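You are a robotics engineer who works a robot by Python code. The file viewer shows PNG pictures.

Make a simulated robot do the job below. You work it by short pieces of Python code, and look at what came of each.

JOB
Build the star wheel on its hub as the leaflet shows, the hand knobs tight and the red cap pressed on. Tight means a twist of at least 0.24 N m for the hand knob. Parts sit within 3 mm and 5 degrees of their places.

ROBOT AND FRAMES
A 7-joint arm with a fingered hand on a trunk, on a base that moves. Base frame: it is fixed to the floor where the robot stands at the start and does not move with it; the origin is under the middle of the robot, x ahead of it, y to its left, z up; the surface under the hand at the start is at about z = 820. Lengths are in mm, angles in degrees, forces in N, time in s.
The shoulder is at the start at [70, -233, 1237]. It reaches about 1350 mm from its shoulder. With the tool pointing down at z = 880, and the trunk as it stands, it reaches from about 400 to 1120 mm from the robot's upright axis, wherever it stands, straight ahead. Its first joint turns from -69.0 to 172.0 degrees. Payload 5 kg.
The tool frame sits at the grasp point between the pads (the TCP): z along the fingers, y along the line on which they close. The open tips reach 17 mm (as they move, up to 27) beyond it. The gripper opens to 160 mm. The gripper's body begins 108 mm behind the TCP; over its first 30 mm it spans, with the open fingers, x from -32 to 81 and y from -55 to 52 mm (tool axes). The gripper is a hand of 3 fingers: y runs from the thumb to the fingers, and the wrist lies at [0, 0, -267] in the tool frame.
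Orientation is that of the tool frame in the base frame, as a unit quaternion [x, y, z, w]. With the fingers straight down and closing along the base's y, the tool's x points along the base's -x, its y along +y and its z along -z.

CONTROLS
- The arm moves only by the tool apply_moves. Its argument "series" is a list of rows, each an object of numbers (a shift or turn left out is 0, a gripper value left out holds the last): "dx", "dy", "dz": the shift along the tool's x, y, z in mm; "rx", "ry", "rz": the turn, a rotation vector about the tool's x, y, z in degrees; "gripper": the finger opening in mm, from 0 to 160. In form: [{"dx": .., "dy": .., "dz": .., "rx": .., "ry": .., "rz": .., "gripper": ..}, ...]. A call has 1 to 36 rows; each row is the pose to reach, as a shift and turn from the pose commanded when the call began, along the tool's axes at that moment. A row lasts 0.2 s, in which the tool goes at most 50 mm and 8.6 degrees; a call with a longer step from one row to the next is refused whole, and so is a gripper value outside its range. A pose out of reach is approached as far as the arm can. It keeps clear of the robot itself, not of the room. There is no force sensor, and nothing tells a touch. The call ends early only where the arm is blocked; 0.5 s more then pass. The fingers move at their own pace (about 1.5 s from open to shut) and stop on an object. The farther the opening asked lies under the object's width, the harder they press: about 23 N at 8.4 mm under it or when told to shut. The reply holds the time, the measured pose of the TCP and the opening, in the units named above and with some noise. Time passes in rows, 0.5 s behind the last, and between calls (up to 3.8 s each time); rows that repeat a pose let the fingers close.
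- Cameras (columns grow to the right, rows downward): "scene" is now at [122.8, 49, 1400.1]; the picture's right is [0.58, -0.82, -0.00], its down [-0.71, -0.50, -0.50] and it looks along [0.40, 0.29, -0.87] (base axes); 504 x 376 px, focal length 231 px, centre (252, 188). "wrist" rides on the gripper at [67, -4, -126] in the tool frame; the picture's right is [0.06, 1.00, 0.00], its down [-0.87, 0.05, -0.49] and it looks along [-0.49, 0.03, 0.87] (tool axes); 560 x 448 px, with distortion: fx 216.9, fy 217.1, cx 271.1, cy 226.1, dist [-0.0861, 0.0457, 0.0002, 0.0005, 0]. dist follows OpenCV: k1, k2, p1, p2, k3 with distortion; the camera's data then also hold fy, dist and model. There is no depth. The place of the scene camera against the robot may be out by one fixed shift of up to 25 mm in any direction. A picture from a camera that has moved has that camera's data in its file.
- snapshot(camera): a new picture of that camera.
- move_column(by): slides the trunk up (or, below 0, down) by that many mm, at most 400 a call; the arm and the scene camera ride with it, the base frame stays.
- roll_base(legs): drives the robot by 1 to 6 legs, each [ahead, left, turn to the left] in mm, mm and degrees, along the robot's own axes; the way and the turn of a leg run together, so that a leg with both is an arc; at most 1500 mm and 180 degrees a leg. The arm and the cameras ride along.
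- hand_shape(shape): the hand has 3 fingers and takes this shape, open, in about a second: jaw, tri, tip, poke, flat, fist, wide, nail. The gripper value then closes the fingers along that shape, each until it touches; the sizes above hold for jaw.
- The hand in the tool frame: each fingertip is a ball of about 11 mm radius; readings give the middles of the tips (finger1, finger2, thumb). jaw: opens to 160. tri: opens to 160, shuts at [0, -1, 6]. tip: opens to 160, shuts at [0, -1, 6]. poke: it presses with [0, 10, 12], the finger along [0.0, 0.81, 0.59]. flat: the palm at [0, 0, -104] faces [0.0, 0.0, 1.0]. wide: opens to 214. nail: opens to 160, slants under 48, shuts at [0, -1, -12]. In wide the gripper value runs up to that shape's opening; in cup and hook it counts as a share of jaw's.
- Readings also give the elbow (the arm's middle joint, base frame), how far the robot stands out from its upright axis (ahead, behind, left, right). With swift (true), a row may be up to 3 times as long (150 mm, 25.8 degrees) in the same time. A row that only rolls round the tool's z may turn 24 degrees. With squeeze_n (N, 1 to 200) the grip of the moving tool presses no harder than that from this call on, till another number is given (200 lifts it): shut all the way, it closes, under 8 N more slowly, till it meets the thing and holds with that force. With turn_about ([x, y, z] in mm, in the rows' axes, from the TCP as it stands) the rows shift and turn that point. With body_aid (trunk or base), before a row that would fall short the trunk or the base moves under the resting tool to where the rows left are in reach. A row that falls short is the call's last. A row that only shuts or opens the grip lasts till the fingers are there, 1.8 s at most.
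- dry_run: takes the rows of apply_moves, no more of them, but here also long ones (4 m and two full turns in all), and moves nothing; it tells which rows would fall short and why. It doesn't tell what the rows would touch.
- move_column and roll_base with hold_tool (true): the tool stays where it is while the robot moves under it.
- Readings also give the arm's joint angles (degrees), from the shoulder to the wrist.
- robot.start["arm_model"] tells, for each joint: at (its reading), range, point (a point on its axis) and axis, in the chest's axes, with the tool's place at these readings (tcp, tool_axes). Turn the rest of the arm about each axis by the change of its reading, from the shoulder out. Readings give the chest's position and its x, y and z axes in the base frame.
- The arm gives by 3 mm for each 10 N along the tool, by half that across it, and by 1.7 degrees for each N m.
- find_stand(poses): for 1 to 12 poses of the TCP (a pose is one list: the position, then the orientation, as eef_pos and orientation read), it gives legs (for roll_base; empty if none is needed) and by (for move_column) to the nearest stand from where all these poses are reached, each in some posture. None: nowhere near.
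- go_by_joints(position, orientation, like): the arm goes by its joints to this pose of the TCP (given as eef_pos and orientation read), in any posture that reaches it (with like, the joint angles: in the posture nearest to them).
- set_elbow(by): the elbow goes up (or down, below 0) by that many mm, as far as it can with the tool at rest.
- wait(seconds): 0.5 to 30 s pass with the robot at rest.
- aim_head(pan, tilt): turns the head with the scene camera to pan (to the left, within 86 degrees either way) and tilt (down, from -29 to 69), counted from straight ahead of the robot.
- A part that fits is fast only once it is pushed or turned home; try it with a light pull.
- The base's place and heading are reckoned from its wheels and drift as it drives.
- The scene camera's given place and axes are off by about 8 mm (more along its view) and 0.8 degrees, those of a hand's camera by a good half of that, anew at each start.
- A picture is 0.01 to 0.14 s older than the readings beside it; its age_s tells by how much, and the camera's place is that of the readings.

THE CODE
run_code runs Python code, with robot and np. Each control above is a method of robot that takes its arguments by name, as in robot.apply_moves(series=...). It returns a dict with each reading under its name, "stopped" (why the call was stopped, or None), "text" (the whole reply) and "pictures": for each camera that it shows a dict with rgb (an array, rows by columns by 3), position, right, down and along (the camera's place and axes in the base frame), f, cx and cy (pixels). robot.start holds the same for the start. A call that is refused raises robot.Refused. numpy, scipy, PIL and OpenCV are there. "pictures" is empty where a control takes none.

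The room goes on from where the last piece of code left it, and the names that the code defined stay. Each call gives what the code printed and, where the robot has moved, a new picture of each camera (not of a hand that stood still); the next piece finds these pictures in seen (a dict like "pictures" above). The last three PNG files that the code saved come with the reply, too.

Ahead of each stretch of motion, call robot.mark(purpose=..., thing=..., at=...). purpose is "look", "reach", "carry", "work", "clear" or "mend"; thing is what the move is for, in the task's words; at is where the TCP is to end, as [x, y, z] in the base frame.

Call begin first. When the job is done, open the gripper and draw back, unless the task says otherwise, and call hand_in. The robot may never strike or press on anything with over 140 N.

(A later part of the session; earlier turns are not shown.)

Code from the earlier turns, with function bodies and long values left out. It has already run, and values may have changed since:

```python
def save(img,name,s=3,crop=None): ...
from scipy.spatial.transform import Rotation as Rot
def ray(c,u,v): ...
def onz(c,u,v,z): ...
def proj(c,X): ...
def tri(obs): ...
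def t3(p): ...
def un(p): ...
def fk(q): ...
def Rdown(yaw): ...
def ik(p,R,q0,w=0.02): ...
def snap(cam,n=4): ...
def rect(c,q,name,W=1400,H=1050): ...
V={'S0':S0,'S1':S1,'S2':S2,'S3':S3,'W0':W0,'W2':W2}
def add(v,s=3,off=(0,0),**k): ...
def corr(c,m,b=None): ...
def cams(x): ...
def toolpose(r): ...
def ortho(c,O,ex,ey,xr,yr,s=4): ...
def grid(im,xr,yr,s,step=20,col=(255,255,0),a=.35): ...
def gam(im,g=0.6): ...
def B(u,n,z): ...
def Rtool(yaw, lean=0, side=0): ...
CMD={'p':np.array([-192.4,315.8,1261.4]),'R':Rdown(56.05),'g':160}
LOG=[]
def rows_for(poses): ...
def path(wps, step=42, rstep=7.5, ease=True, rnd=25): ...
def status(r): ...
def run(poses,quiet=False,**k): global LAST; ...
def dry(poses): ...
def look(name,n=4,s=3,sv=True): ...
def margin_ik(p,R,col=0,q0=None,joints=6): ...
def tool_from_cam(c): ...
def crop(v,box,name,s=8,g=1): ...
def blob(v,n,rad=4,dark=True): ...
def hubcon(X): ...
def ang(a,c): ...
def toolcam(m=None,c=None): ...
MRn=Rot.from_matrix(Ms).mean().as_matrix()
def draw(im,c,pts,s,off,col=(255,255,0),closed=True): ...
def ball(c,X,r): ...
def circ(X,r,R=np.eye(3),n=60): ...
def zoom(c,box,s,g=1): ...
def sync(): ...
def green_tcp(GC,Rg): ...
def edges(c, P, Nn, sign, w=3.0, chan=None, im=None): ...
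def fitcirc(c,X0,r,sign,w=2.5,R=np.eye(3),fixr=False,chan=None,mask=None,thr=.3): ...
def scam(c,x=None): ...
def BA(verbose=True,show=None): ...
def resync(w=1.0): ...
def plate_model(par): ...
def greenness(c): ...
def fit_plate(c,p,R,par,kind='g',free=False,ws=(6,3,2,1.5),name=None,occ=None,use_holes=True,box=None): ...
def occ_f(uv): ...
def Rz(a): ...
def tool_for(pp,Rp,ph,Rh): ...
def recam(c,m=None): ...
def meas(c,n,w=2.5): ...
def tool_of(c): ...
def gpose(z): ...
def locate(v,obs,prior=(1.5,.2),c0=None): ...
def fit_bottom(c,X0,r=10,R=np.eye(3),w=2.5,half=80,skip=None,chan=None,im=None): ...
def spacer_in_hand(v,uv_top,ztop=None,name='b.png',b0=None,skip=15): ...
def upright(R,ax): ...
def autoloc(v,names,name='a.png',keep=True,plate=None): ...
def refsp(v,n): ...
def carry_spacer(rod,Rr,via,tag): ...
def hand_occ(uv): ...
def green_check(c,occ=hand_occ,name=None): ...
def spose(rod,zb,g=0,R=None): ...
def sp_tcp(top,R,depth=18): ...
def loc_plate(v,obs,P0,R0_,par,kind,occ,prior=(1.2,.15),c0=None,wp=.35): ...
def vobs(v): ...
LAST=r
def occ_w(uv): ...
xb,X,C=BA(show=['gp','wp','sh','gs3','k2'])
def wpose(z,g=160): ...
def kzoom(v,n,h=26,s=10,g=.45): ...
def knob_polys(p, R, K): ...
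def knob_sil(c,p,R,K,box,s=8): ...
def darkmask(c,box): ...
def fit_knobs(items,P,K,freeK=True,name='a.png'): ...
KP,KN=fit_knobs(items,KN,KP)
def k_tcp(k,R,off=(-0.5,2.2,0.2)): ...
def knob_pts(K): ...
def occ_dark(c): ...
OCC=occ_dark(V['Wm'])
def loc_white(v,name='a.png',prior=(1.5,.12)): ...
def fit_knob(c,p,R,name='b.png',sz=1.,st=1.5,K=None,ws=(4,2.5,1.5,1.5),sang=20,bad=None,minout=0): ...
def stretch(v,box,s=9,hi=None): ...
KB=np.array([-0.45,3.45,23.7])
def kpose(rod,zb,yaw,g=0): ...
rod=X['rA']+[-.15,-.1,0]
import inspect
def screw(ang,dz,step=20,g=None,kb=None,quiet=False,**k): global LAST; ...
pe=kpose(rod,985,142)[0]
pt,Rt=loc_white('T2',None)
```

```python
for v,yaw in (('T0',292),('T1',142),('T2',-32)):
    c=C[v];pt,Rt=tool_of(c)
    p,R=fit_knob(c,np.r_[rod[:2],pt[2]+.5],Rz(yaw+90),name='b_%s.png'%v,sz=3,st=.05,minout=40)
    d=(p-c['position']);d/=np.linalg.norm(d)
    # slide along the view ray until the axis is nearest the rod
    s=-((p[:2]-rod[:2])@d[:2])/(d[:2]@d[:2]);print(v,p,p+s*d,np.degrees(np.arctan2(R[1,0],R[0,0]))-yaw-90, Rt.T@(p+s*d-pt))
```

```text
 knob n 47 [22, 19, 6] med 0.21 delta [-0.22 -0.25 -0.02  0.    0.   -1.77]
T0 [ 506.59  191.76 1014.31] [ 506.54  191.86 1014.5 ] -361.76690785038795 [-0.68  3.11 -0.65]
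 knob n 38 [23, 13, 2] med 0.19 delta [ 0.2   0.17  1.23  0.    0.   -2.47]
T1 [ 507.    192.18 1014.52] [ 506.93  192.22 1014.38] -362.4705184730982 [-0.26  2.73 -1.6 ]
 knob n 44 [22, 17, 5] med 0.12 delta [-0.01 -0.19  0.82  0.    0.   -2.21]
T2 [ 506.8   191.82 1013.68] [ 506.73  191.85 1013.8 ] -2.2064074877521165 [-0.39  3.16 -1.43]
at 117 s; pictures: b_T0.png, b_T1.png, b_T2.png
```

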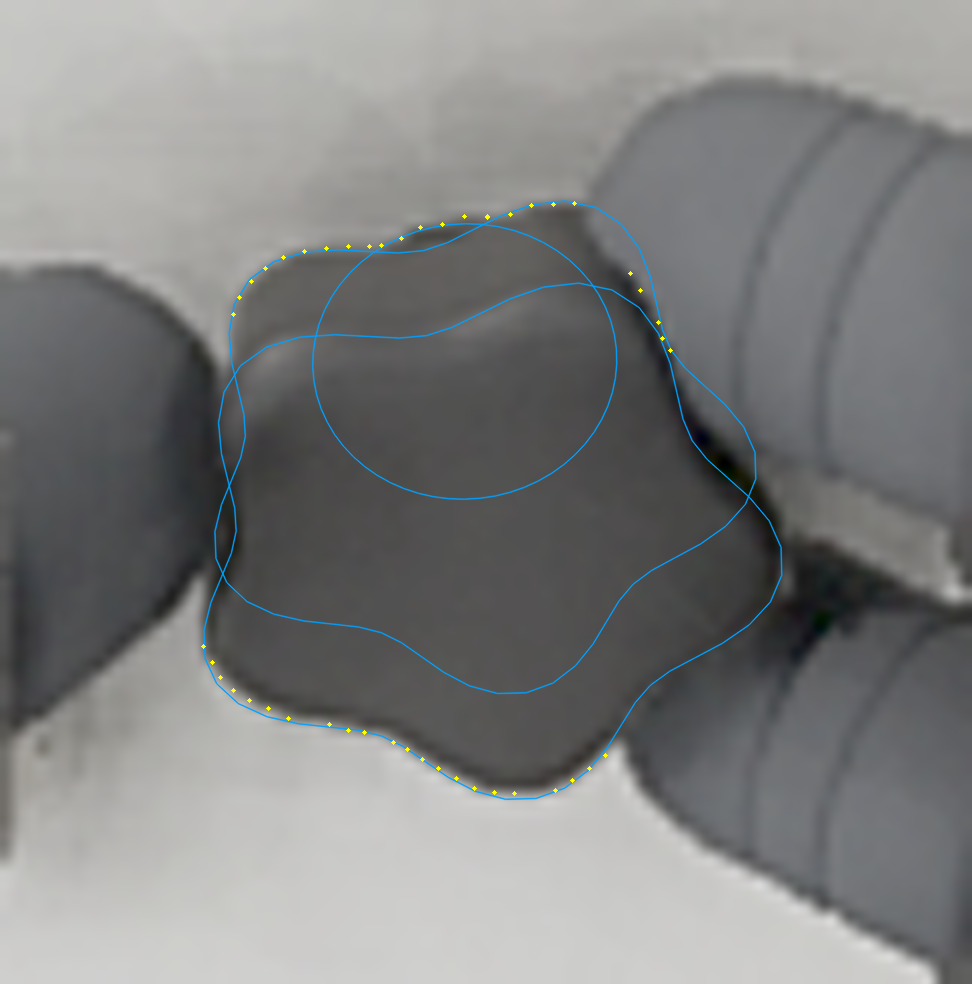

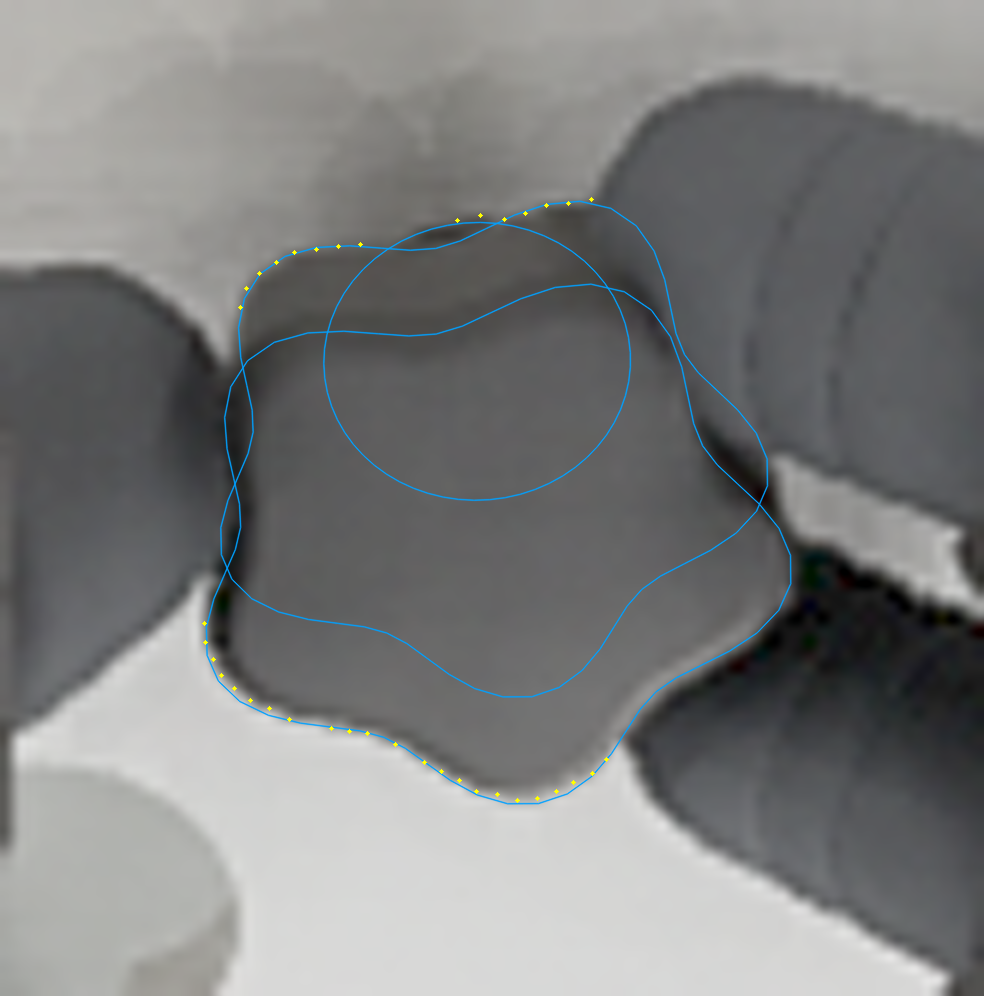

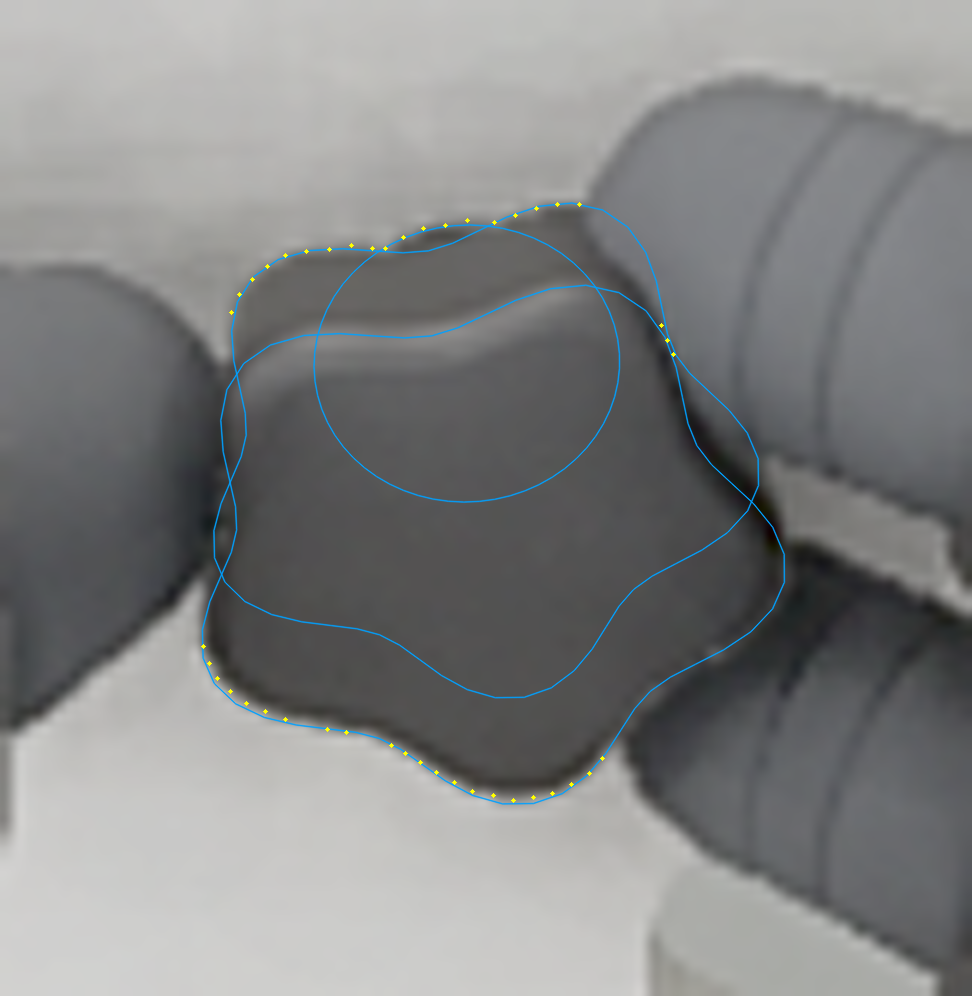

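```python
def ramp(ang,step=23.5):
    n=int(np.ceil(abs(ang)/step+1));w=np.ones(n);w[0]=w[-1]=.5;return np.cumsum(w)/w.sum()
def axis_rows(L,kb=None,quiet=False,**k):
    # L: (rz, z of the TCP in the base frame, gripper); turns about the knob's axis
    global LAST
    kb=KB if kb is None else kb;z0=CMD['p'][2]
    rows=[dict(rz=round(float(a),3),dz=round(float(z0-z),3),gripper=float(g)) for a,z,g in L]
    a=np.array([kb[0],kb[1],0.])
    r=robot.apply_moves(series=rows,turn_about=a.tolist(),**k);LAST=r
    R0=CMD['R'];R1=R0@Rz(L[-1][0]);CMD['p']=CMD['p']+R0@(a+[0,0,z0-L[-1][1]])-R1@a;CMD['R']=R1;CMD['g']=L[-1][2]
    LOG.append((dict(CMD),{a:b for a,b in r.items() if a!='pictures'}))
    if not quiet: status(r)
    if r['stopped'] or 'short' in r['text']: print('!!!',r['text'])
    return r
def regrip_rows(z_free,z_grip,back=288,zc=1018.5):
    L=[(0,z_free,30),(0,z_free,32),(0,(z_free+zc)/2+1,38)]
    f=ramp(back);L+=[(-back*x,zc,42) for x in f]
    L[-1]=(-back,(zc+z_grip)/2,42);L+=[(-back,z_grip,42),(-back,z_grip,0)]
    return L
def yaw_of(R): return np.degrees(np.arctan2(-R[1,0],-R[0,0]))
def knob_state(v,rod,name='b.png',z=None,ang=None):
    pt,Rt=loc_white(v,None);c=C[v];y=yaw_of(Rt)
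    p,R=fit_knob(c,np.r_[rod[:2],pt[2] if z is None else z],Rz(y+90 if ang is None else ang),name=name,sz=3,st=.05,minout=40)
    d=(p-c['position']);d/=np.linalg.norm(d);s=-((p[:2]-rod[:2])@d[:2])/(d[:2]@d[:2]);q=p+s*d
    la=np.degrees(np.arctan2(R[1,0],R[0,0]))
    print(v,'tool z',pt[2].round(2),'knob top',p,q,'lobe',(la%72).round(1),'in hand',((la-y-90+36)%72-36).round(1),Rt.T@(q-pt));return q,la
L=regrip_rows(1011.2,1012.2);print(len(L))
robot.mark(purpose='work',thing='first hand knob',at=kpose(rod,987.5,4)[0].round(1).tolist())
r=axis_rows(L)
c=look('T3',sv=False);knob_state('T3',rod);
```

```text
19
Traceback (most recent call last):
  File "code80", line 29, in <module>
    r=axis_rows(L)
  File "code80", line 9, in axis_rows
    r=robot.apply_moves(series=rows,turn_about=a.tolist(),**k);LAST=r
Refused: row 4 steps farther than a row can; nothing moved
at 117 s; pictures: scene, wrist
```

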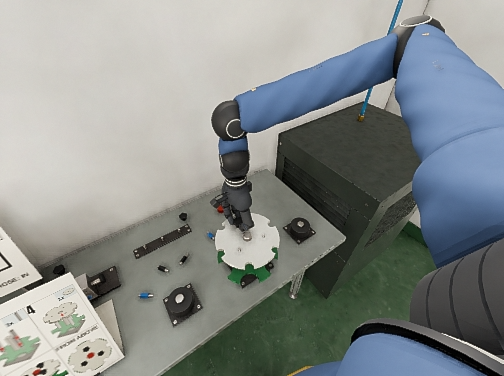

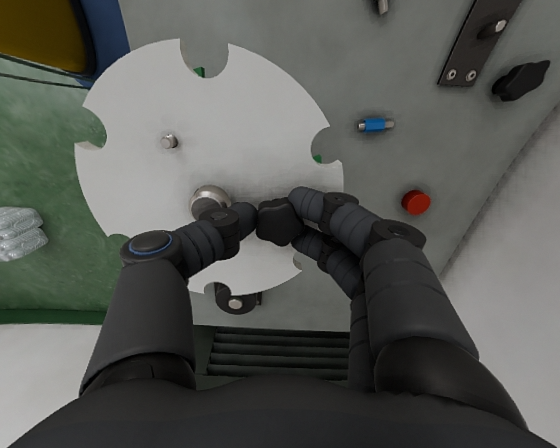

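```python
def ramp(ang,step=23,e=8.4):
    a=abs(ang)
    if a<=2*e: return np.array([.5,1.]) if a>e else np.array([1.])
    n=int(np.ceil((a-2*e)/step));return np.r_[np.linspace(e,a-e,n+1),a]/a
L=regrip_rows(1011.2,1012.2);print(len(L))
try: r=axis_rows(L)
except robot.Refused as e: print(e)
else:
    c=look('T3',sv=False);knob_state('T3',rod);
```

```text
19
t 123.0 stopped None pos [ 502.8  192.6 1013.6] err [-0.77 -0.69  1.4 ] rot err [ 0.16 -0.02  0.03] grip 24.9 tips [[14.7, 24.4, 5.9], [-15.1, 22.2, 5.6], [-0.6, -22.1, 3.8]] 
 q [106.7, 48.3, -123.2, 127.9, -67.2, -3.9, -124.3] elbow [739.9, -116.9, 1543.7] chest [-30.8, -139.6, 1450.3]
 loc T3 [ 0.6   0.45 -0.19  0.19 -0.01  0.03] n 71 med 0.08 {}
 tool-cmd [-0.11 -1.55  0.09] [ 0.32 -0.04  0.05]
 knob n 46 [24, 17, 5] med 0.15 delta [ 0.07  0.15  1.41  0.   -0.   -2.86]
T3 tool z 1012.29 knob top [ 506.88  192.17 1013.7 ] [ 506.86  192.01 1013.4 ] lobe 55.2 in hand -2.9 [ 1.09  3.24 -1.11]
at 123 s; pictures: scene, wrist, b.png
```

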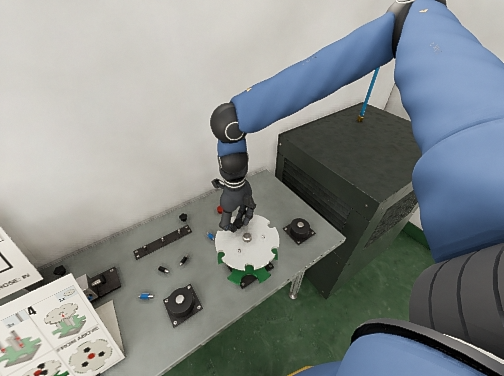

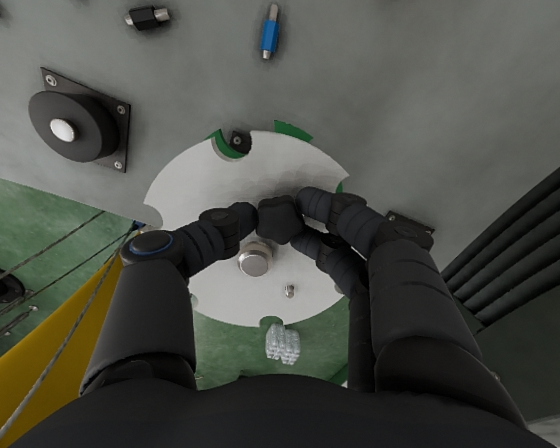

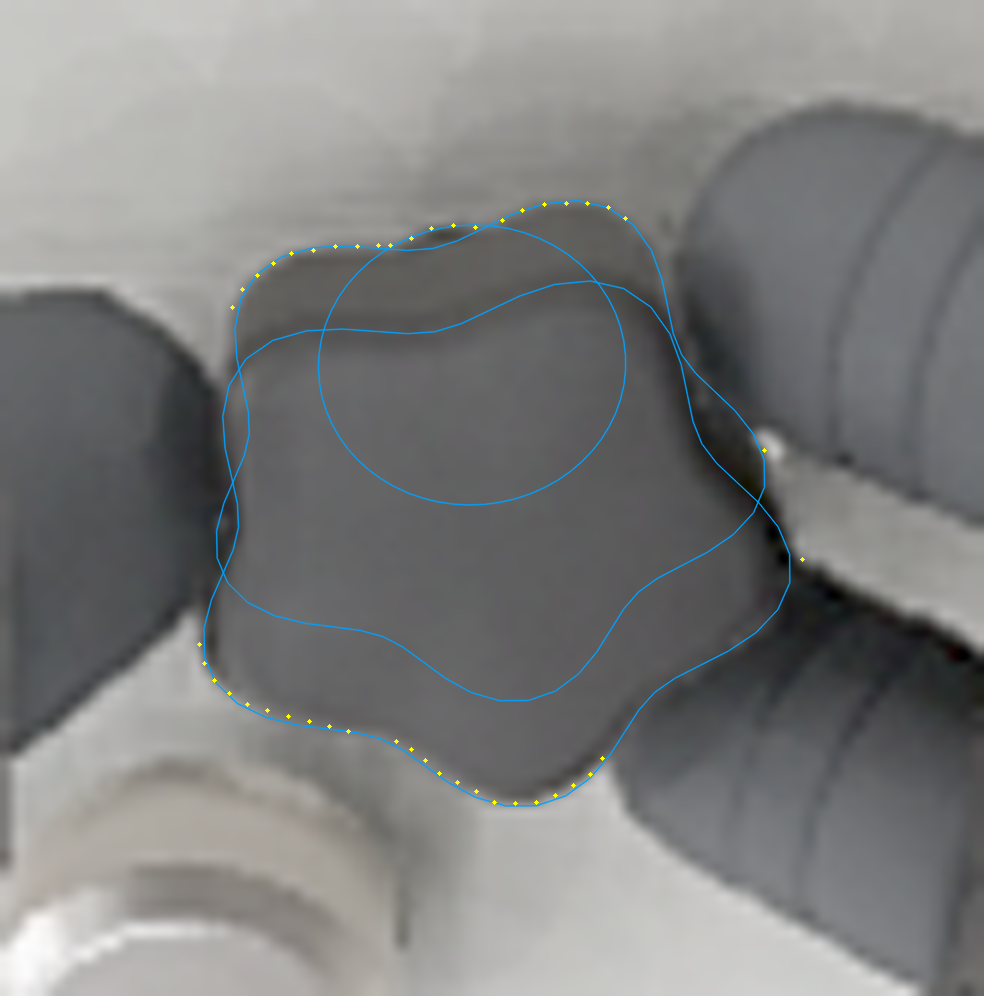

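```python
def turn_rows(ang,z0,z1,a0=0): return [(a0+ang*x,z0+(z1-z0)*x,0) for x in ramp(ang,21.5)]
r=axis_rows(turn_rows(252,1012.2,1010.8))
c=look('T4',sv=False);knob_state('T4',rod);
```

```text
t 126.0 stopped None pos [ 507.3  189.2 1014. ] err [0.7  0.66 3.2 ] rot err [ 0.47 -0.44 -0.45] grip 24.9 tips [[14.7, 24.4, 5.9], [-15.1, 22.2, 5.6], [-0.6, -22.1, 3.8]] 
 q [99.4, 51.5, -113.1, 127.9, -74.1, -5.9, 127.1] elbow [746.6, -139.1, 1496.0] chest [-30.5, -139.2, 1450.2]
 loc T4 [-0.09 -0.31 -0.46  0.2   0.41 -0.75] n 114 med 0.1 {}
 tool-cmd [1.39 0.37 0.83] [ 0.49 -0.28  0.38]
 knob n 45 [21, 19, 5] med 0.12 delta [-0.13 -0.03  1.68  0.    0.   -3.27]
T4 tool z 1011.63 knob top [ 506.68  191.98 1013.31] [ 506.81  192.01 1013.08] lobe 19.1 in hand -3.3 [ 0.93  3.19 -1.42]
at 126 s; pictures: scene, wrist, b.png
```

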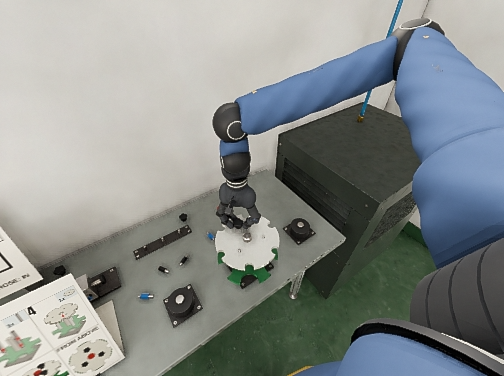

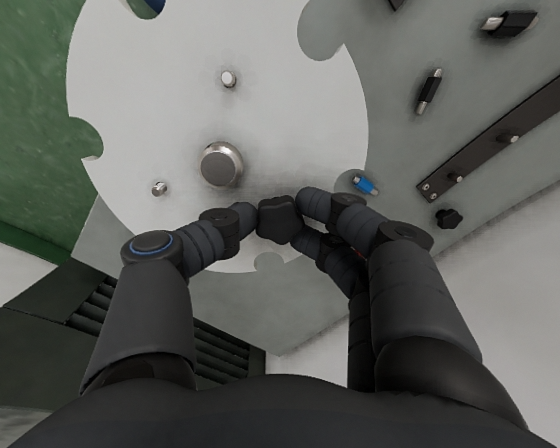

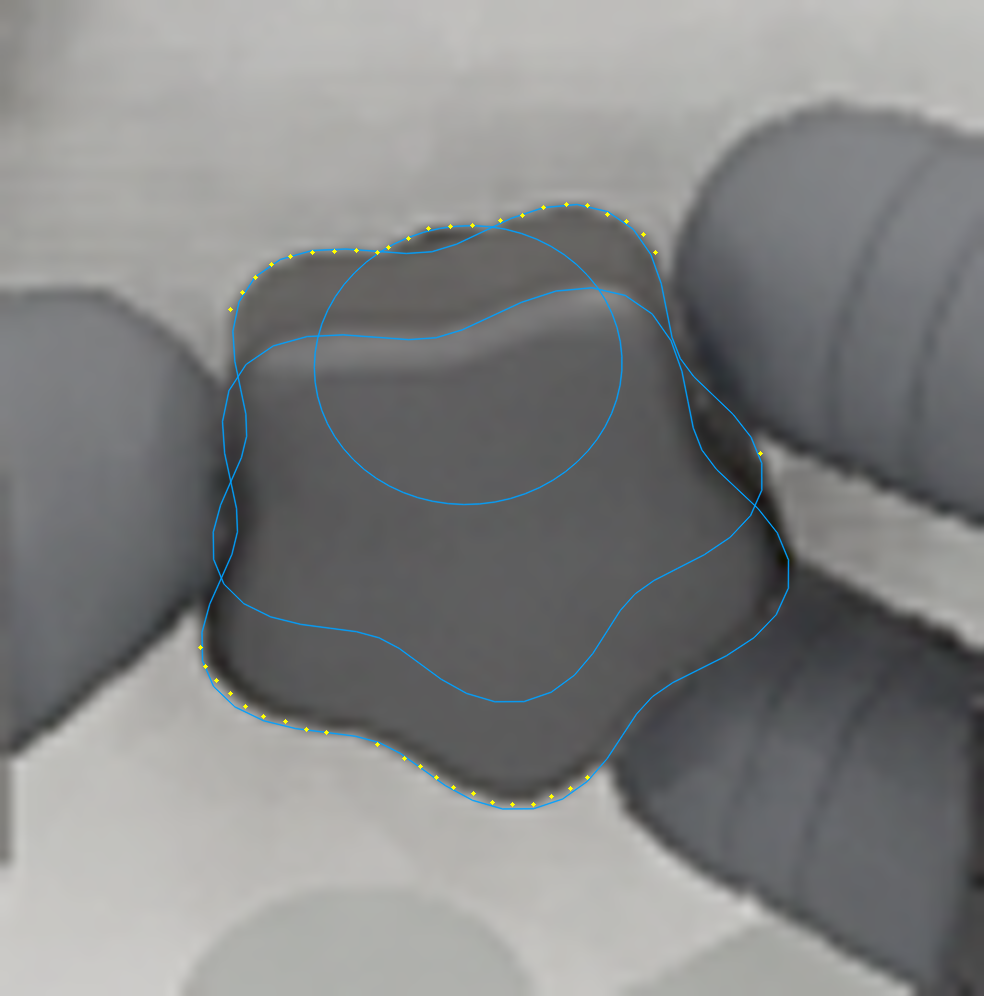

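```python
def stroke(z_free,z_grip,ang=288,back=288,zc=1018.5,pitch=1.25):
    L=regrip_rows(z_free,z_grip,back,zc)+turn_rows(ang,z_grip,z_grip-ang/360*pitch-.5,-back)
    return axis_rows(L)
r=stroke(1010.8,1011.8)
c=look('T5',sv=False);knob_state('T5',rod);
```

```text
t 135.0 stopped None pos [ 508.3  188.5 1011.9] err [ 1.7  -0.04  1.6 ] rot err [ 0.35 -0.22 -0.22] grip 25.1 tips [[15.1, 22.4, 5.5], [-15.1, 22.2, 5.6], [-0.6, -22.1, 3.8]] 
 q [100.5, 51.2, -114.7, 127.9, -73.0, -5.4, 126.8] elbow [750.0, -135.3, 1505.4] chest [-31.0, -139.4, 1450.5]
 loc T5 [ 1.09  0.31 -0.51  0.11  0.1  -0.03] n 115 med 0.1 {}
 tool-cmd [0.44 0.21 1.46] [ 0.39 -0.1  -0.04]
 knob n 46 [22, 18, 6] med 0.13 delta [-0.29 -0.    0.74  0.01  0.   -4.29]
T5 tool z 1011.76 knob top [ 506.52  192.01 1012.51] [ 506.79  192.07 1012.  ] lobe 17.7 in hand -4.3 [ 0.02  3.33 -0.22]
at 135 s; pictures: scene, wrist, b.png
```

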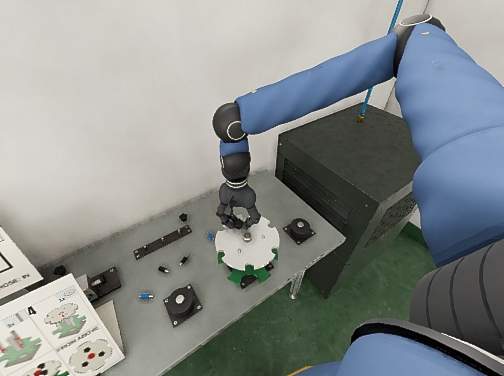

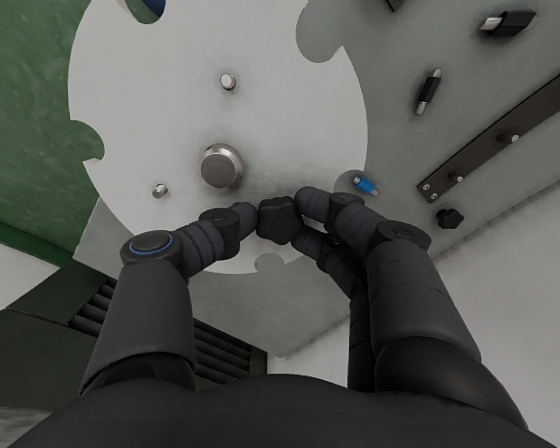

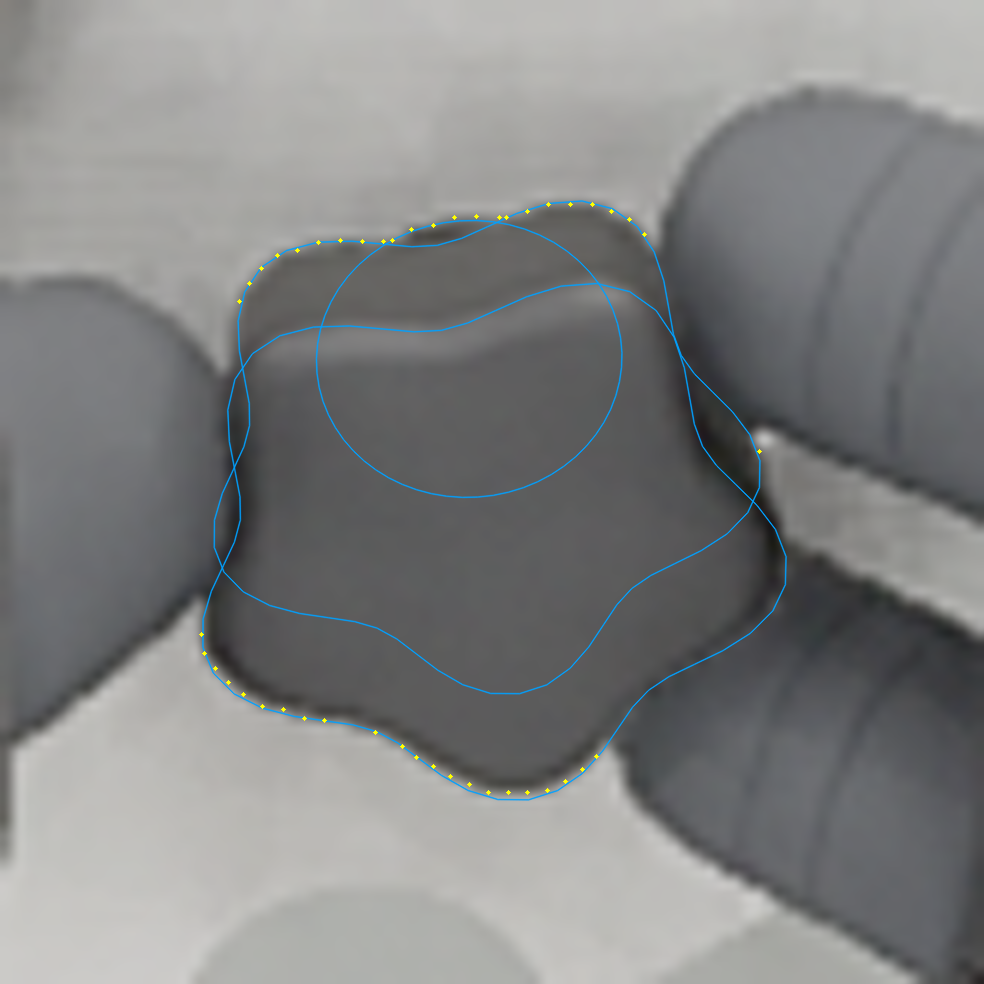

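```python
TOT=864;zk=1012.0
def do_stroke(v,rod,zk,ang=288,back=288):
    stroke(zk-1.6,zk-1.3,ang,back)
    c=look(v,sv=False);q,la=knob_state(v,rod,name='b_%s.png'%v);y=yaw_of(tool_of(C[v])[1]);return q[2],(la-y-90+36)%72-36
for v,b in (('T6',286),('T7',288)):
    z,ih=do_stroke(v,rod,zk,b,b);TOT+=b
    ok=abs(z-(zk-1))<.6 and abs(ih+3)<4 and LAST['gripper_width']<26.5
    zk=(z+zk-1)/2;print('total',TOT,'zk',zk,ok)
    if not ok: break
```

```text
t 144.0 stopped None pos [ 505.4  189.8 1010.4] err [-1.2   1.26  1.19] rot err [ 0.58 -0.21 -0.45] grip 24.6 tips [[14.8, 21.9, 6.1], [-15.1, 22.2, 5.6], [0.1, -23.2, 4.4]] 
 q [99.8, 51.3, -114.3, 127.8, -72.9, -5.9, 126.8] elbow [747.2, -133.7, 1502.3] chest [-30.9, -139.5, 1452.4]
 loc T6 [ 0.08 -0.41  0.91  0.11  0.29 -0.54] n 115 med 0.09 {}
 tool-cmd [-0.21  0.86  0.94] [0.58 0.04 0.25]
 knob n 45 [22, 17, 6] med 0.11 delta [-0.12 -0.05  1.16  0.01  0.   -2.09]
T6 tool z 1010.15 knob top [ 506.69  191.96 1011.3 ] [ 506.81  191.99 1011.08] lobe 20.2 in hand -2.1 [-0.61  2.56 -0.91]
total 1150 zk 1011.0400252981474 True
t 152.9 stopped None pos [ 508.2  190.2 1011. ] err [1.6  1.66 2.76] rot err [ 0.25 -0.45 -0.45] grip 25.4 tips [[14.4, 23.1, 5.4], [-14.7, 21.9, 6.2], [0.1, -23.2, 4.4]] 
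 q [99.2, 51.2, -113.4, 127.7, -73.8, -6.1, 127.0] elbow [746.5, -132.3, 1501.0] chest [-31.6, -139.6, 1450.3]
 loc T7 [-2.17  1.42  0.87  0.21  0.6  -0.43] n 111 med 0.09 {}
 tool-cmd [0.91 1.01 0.92] [ 0.72 -0.24  0.4 ]
 knob n 46 [23, 18, 5] med 0.11 delta [-0.12 -0.09  1.19  0.    0.   -3.12]
T7 tool z 1009.16 knob top [ 506.68  191.92 1010.35] [ 506.82  191.95 1010.1 ] lobe 19.3 in hand -3.1 [ 0.5   2.46 -0.92]
total 1438 zk 1010.0717001091393 True
at 153 s; pictures: scene, wrist, b_T6.png, b_T7.png
```

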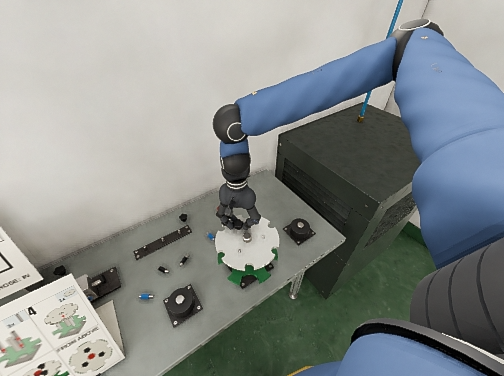

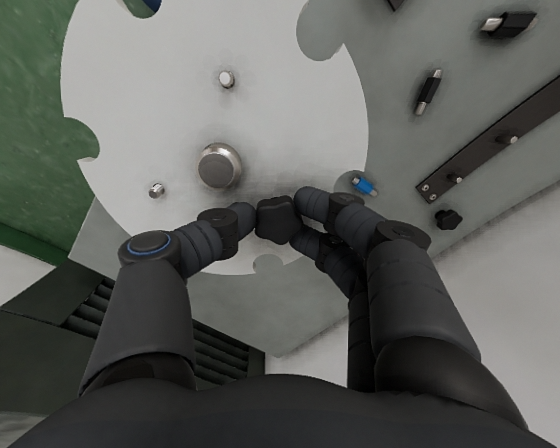

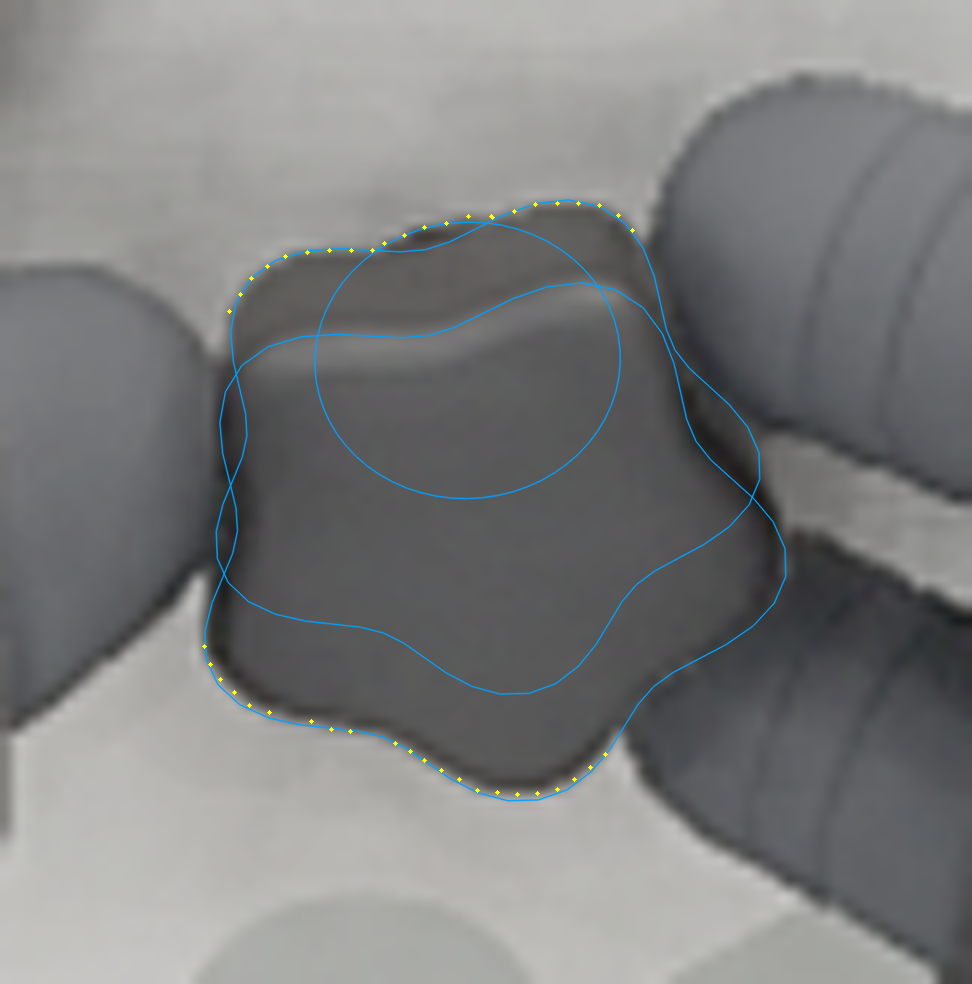

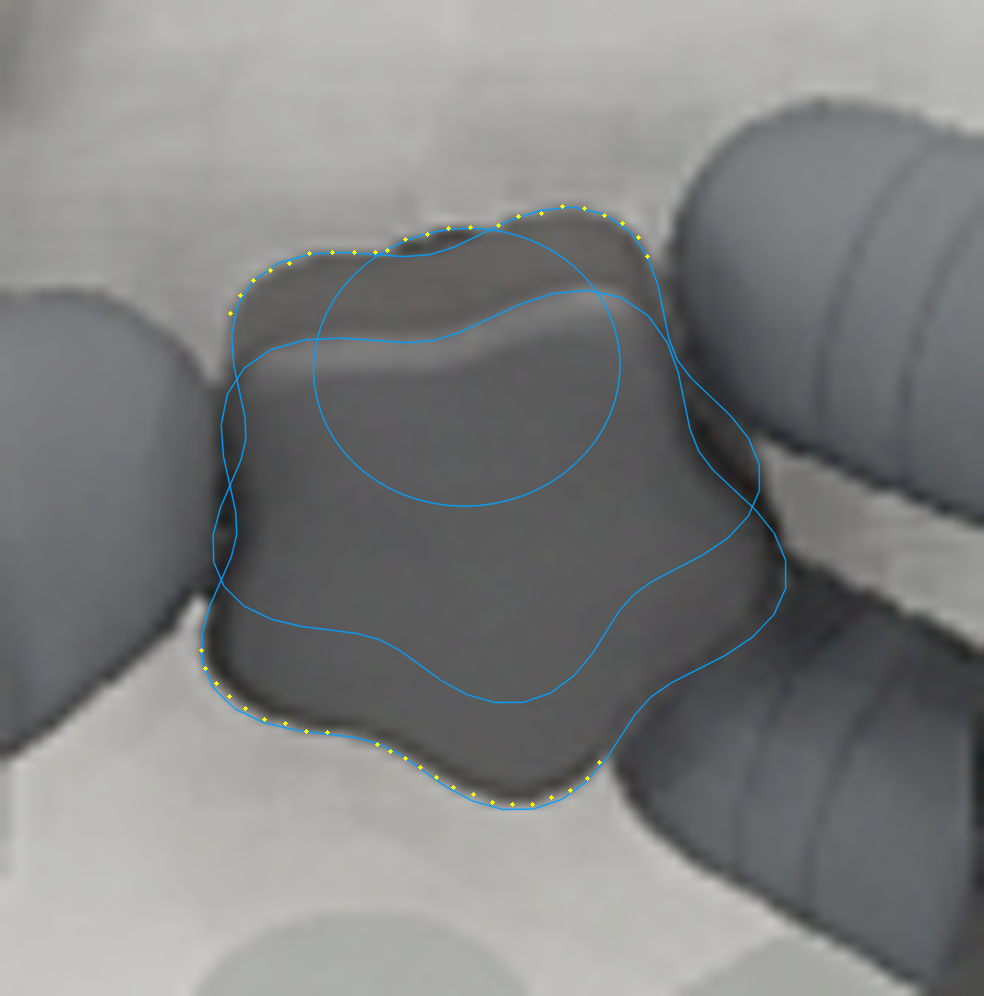

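```python
def check(v,rod):
    c=look(v,sv=False);q,la=knob_state(v,rod,name='b_%s.png'%v);y=yaw_of(tool_of(C[v])[1]);return q[2],(la-y-90+36)%72-36
z,ih=do_stroke('T8',rod,zk,180,288);TOT+=180;print(TOT,z,ih)
if abs(ih+3)<2.5 and LAST['gripper_width']<26.5 and z<zk-.2:
    z0=CMD['p'][2];axis_rows(turn_rows(108,z0,z0-.35));TOT+=108
    z,ih=check('T9',rod);print(TOT,z,ih)
```

```text
t 160.7 stopped None pos [ 512.5  191.  1010.2] err [ 2.33 -1.89  2.55] rot err [ 0.25 -0.03  0.59] grip 25.2 tips [[15.0, 20.0, 5.8], [-14.9, 24.9, 5.6], [0.3, -21.9, 4.0]] 
 q [102.0, 50.6, -117.3, 127.0, -71.1, -4.9, 17.2] elbow [746.6, -130.7, 1515.0] chest [-30.8, -141.8, 1451.9]
 loc T8 [ 0.63 -0.18  0.06 -0.03 -0.07 -0.22] n 119 med 0.1 {}
 tool-cmd [ 0.91 -2.74  1.52] [ 0.36 -0.12  0.91]
 knob n 17 [15, 2, 0] med 0.17 delta [-0.62  1.27 -1.88  0.   -0.   18.48]
T8 tool z 1009.17 knob top [ 506.18  193.29 1007.28] [ 506.87  192.05 1009.66] lobe 5.4 in hand 18.5 [-3.39  3.13 -0.49]
1618 1009.6624284024916 18.482688102847987
at 161 s; pictures: scene, wrist, b_T8.png
```

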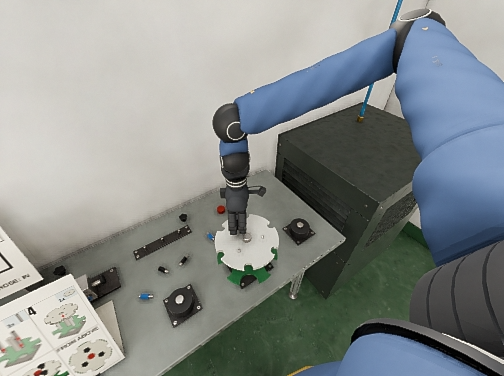

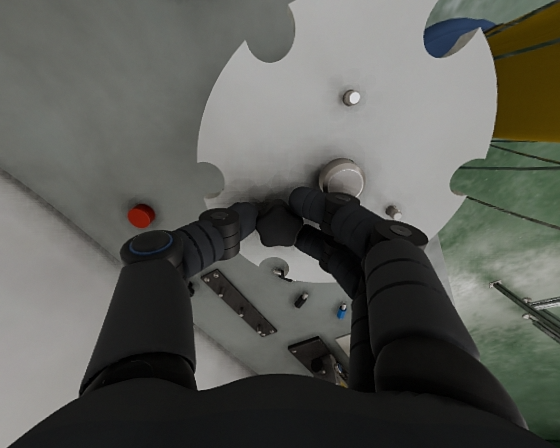

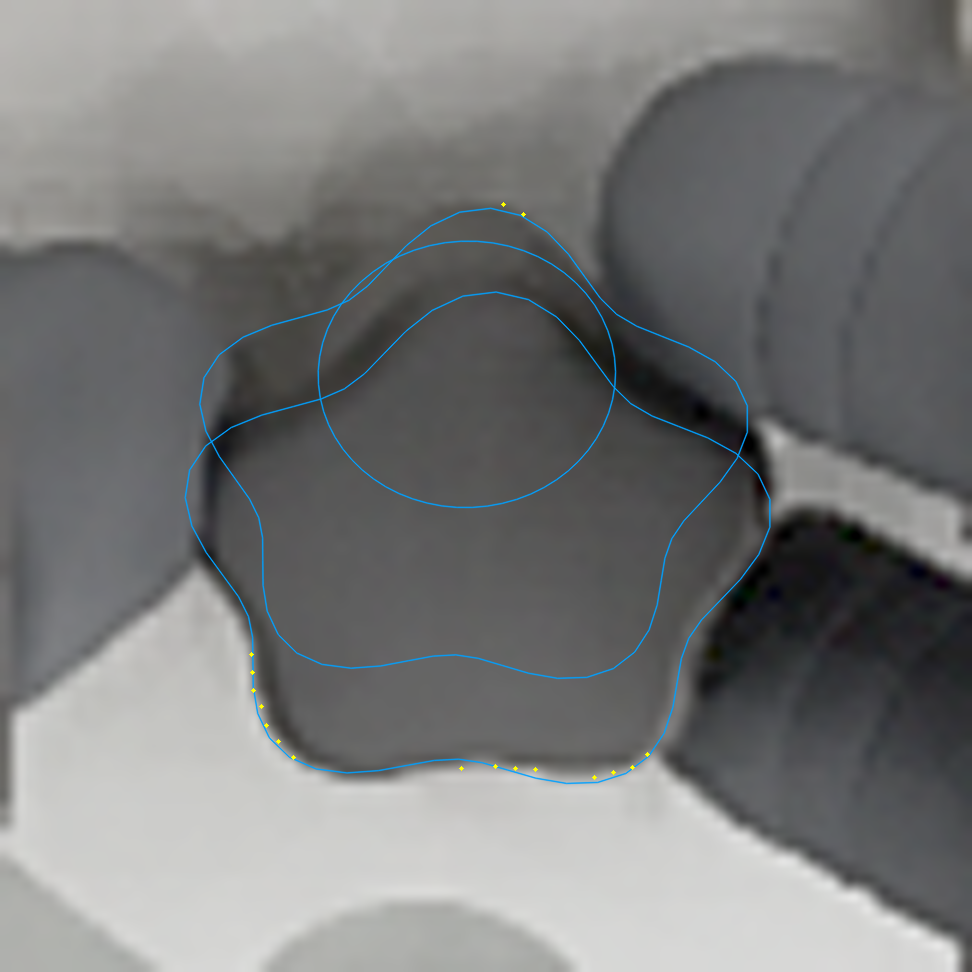

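```python
def twist(v,n=12):
    c=look(v,n=n,sv=False);pt,Rt=loc_white(v,None,prior=(2.5,.4));Rc=np.array([c['right'],c['down'],c['along']]).T
    Rr=Rot.from_matrix(Rc@MRn.T).as_matrix()
    print('  yaw: picture',round(yaw_of(Rt)-yaw_of(CMD['R']),2),'readings',round(yaw_of(Rr)-yaw_of(CMD['R']),2),'q7',c['reply']['joint angles'][6] if 'joint angles' in c['reply'] else None)
    return pt,Rt
twist('T8b');y=yaw_of(CMD['R']);print(y)
knob_state('T8b',rod,'b1.png',z=1009.6,ang=y+90+24)
robot.mark(purpose='clear',thing='first hand knob',at=CMD['p'].round(1).tolist())
axis_rows([(0,CMD['p'][2],33)])
twist('T8c');knob_state('T8c',rod,'b2.png',z=1009.6,ang=y+90+24);
```

```text
loc T8b [ 0.72 -0.15  0.03 -0.02 -0.09 -0.24] n 119 med 0.09 {}
 tool-cmd [ 0.88 -2.75  1.56] [ 0.37 -0.15  0.91]
  yaw: picture 0.92 readings 0.75 q7 None
111.99999999999999
 loc T8b [ 0.63 -0.17  0.06 -0.03 -0.07 -0.22] n 119 med 0.1 {}
 tool-cmd [ 0.91 -2.74  1.52] [ 0.35 -0.12  0.91]
 knob n 33 [30, 3, 0] med 0.22 delta [ 0.55 -0.57  1.33  0.   -0.   -0.  ]
T8b tool z 1009.17 knob top [ 507.35  191.45 1010.93] [ 506.98  192.11 1009.65] lobe 10.0 in hand 23.1 [-3.4   3.01 -0.48]
t 161.7 stopped None pos [ 509.6  192.6 1009.2] err [-0.57 -0.29  1.55] rot err [ 0.25 -0.03  0.02] grip 31.4 tips [[15.3, 23.7, 4.8], [-15.7, 27.7, 5.2], [-0.2, -25.8, 3.8]] 
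 q [102.0, 50.4, -117.3, 126.9, -71.1, -4.9, 17.9] elbow [744.2, -128.1, 1516.7] chest [-31.1, -139.6, 1452.0]
 loc T8c [ 0.6   0.27 -0.29  0.01 -0.1  -0.1 ] n 116 med 0.08 {}
 tool-cmd [-0.78 -0.56  1.33] [ 0.26 -0.17  0.19]
  yaw: picture 0.19 readings 0.16 q7 None
 loc T8c [ 0.53  0.24 -0.27  0.01 -0.08 -0.09] n 116 med 0.08 {}
 tool-cmd [-0.76 -0.55  1.3 ] [ 0.26 -0.15  0.19]
 knob n 50 [40, 10, 0] med 0.18 delta [ 0.37 -0.37  1.1   0.   -0.    0.06]
T8c tool z 1008.95 knob top [ 507.18  191.64 1010.7 ] [ 506.94  192.09 1009.82] lobe 10.1 in hand 23.9 [-0.7   2.38 -0.88]
at 162 s; pictures: scene, wrist, b1.png, b2.png
```

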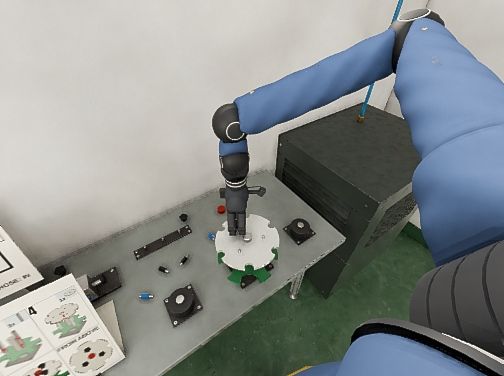

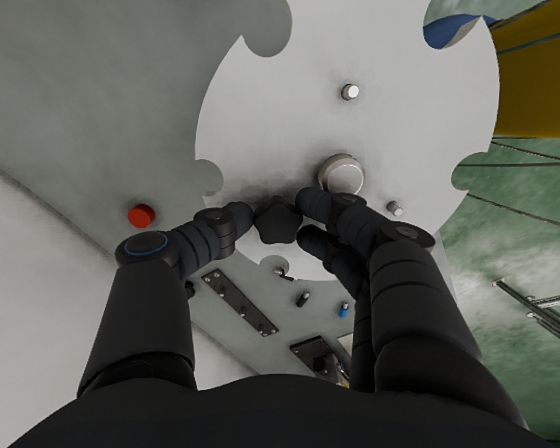

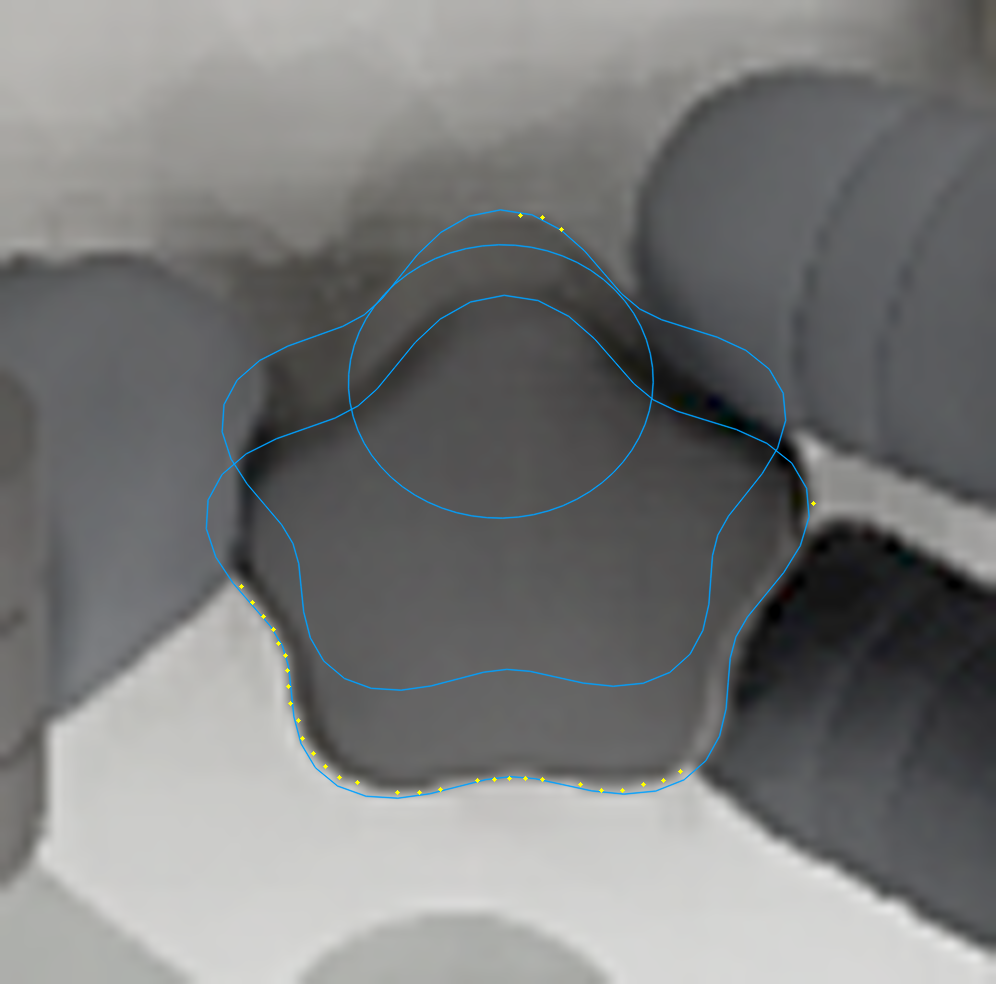

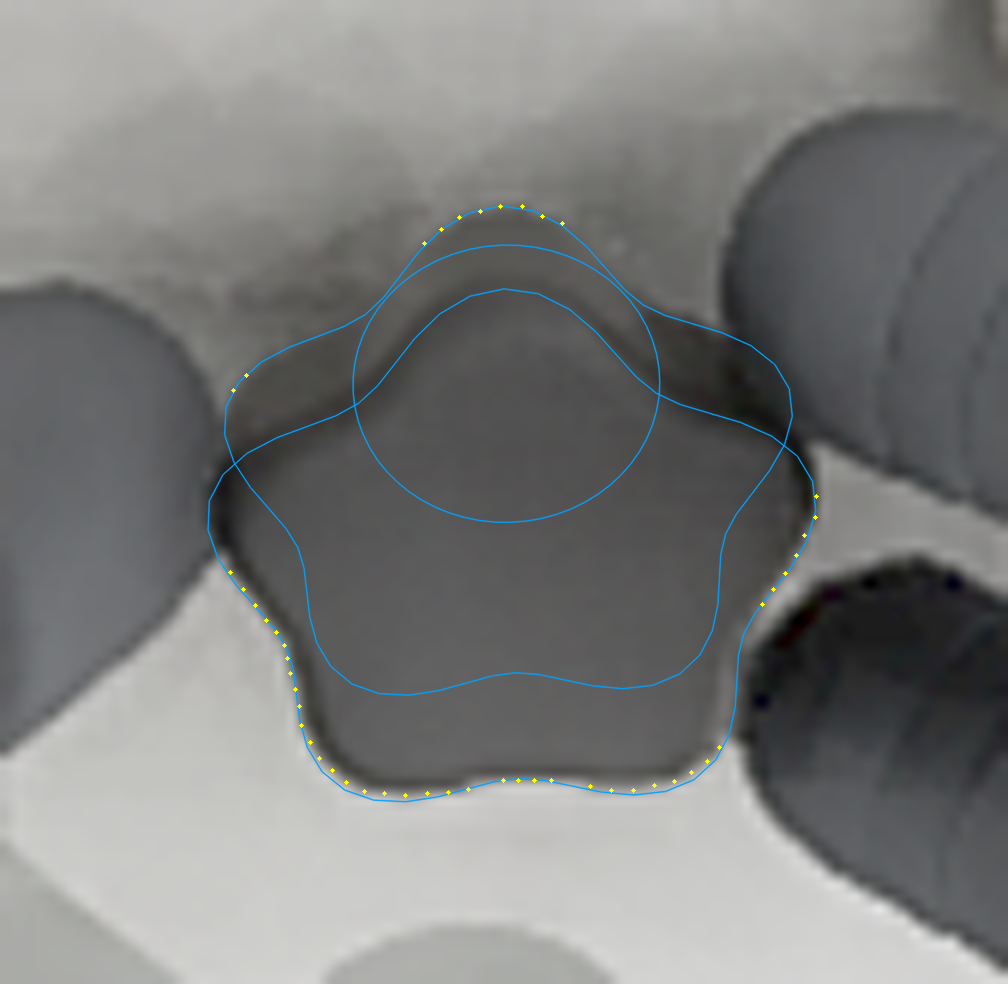

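```python
K1=dict(top=1009.7,lobe=10.1,total=TOT)
print(KN)
k=np.array(KN['k2']);R=Rtool(59);pg=k_tcp(k,R,(-0.3,2.6,0.0));print(pg,un(pg))
p0=CMD['p']
w=[(p0+[0,0,14],None,38,10),(p0+[3,12,42],Rtool(106),42,25),((530,330,1040),Rtool(85),42),(pg+[-4,-14,95],Rtool(61),42),(pg+[0,0,32],R,42,30)]
P=path(w);print(len(P));dry(P);dry([(pg,R,42)])
print(margin_ik(pg,R,200,np.array(LAST['joint angles'])))
print(list(V.keys()))
s=snap('scene',6);V['S_k1']=s;save(s['rgb'],'a.png',4,(0,150,360,376))
```

```text
{'k1': array([744.24, 286.43, 845.22,  23.39]), 'k2': array([557.36, 491.52, 845.22,  45.62]), 'k3': array([175.84, 757.06, 845.22,  14.17])}
[559.44 489.93 845.22] [227.13 707.98 845.22]
14
every row is in reach
fingertips at the last pose, as now bent (base frame): [[531.0, 490.0, 875.0], [544.0, 518.0, 875.0], [582.0, 477.0, 876.0]]
every row is in reach
fingertips at the last pose, as now bent (base frame): [[532.0, 490.0, 843.0], [544.0, 518.0, 843.0], [582.0, 478.0, 844.0]]
(array([  89.67,   22.18, -120.72,   77.77,  -59.67,    5.92,   54.3 ]), np.float64(24.333614303355198), np.float64(7.767474595437576e-05), array([ 640.66,  126.18, 1414.87]))
['S0', 'S1', 'S2', 'S3', 'W0', 'W2', 'WA', 'SA', 'WB', 'WC', 'SC', 'WD', 'WE', 'WF', 'WG', 'WH', 'WI', 'WJ', 'WK', 'WL', 'WM', 'WN', 'WO', 'WP', 'WQ', 'WR', 'WS0', 'WS1', 'WT', 'WU', 'WV', 'WW', 'WX', 'WY0', 'WY1', 'WZ', 'Wa', 'Wa2', 'Wb', 'Wc', 'Wd', 'We', 'Wf', 'Wg', 'Wh', 'Wi', 'Wj', 'Wk', 'Wl', 'Wm', 'Wn', 'Wo', 'Wp', 'T0', 'T1', 'T2', 'T3', 'T4', 'T5', 'T6', 'T7', 'T8', 'T8b', 'T8c']
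at 162 s; pictures: scene, wrist, a.png
```

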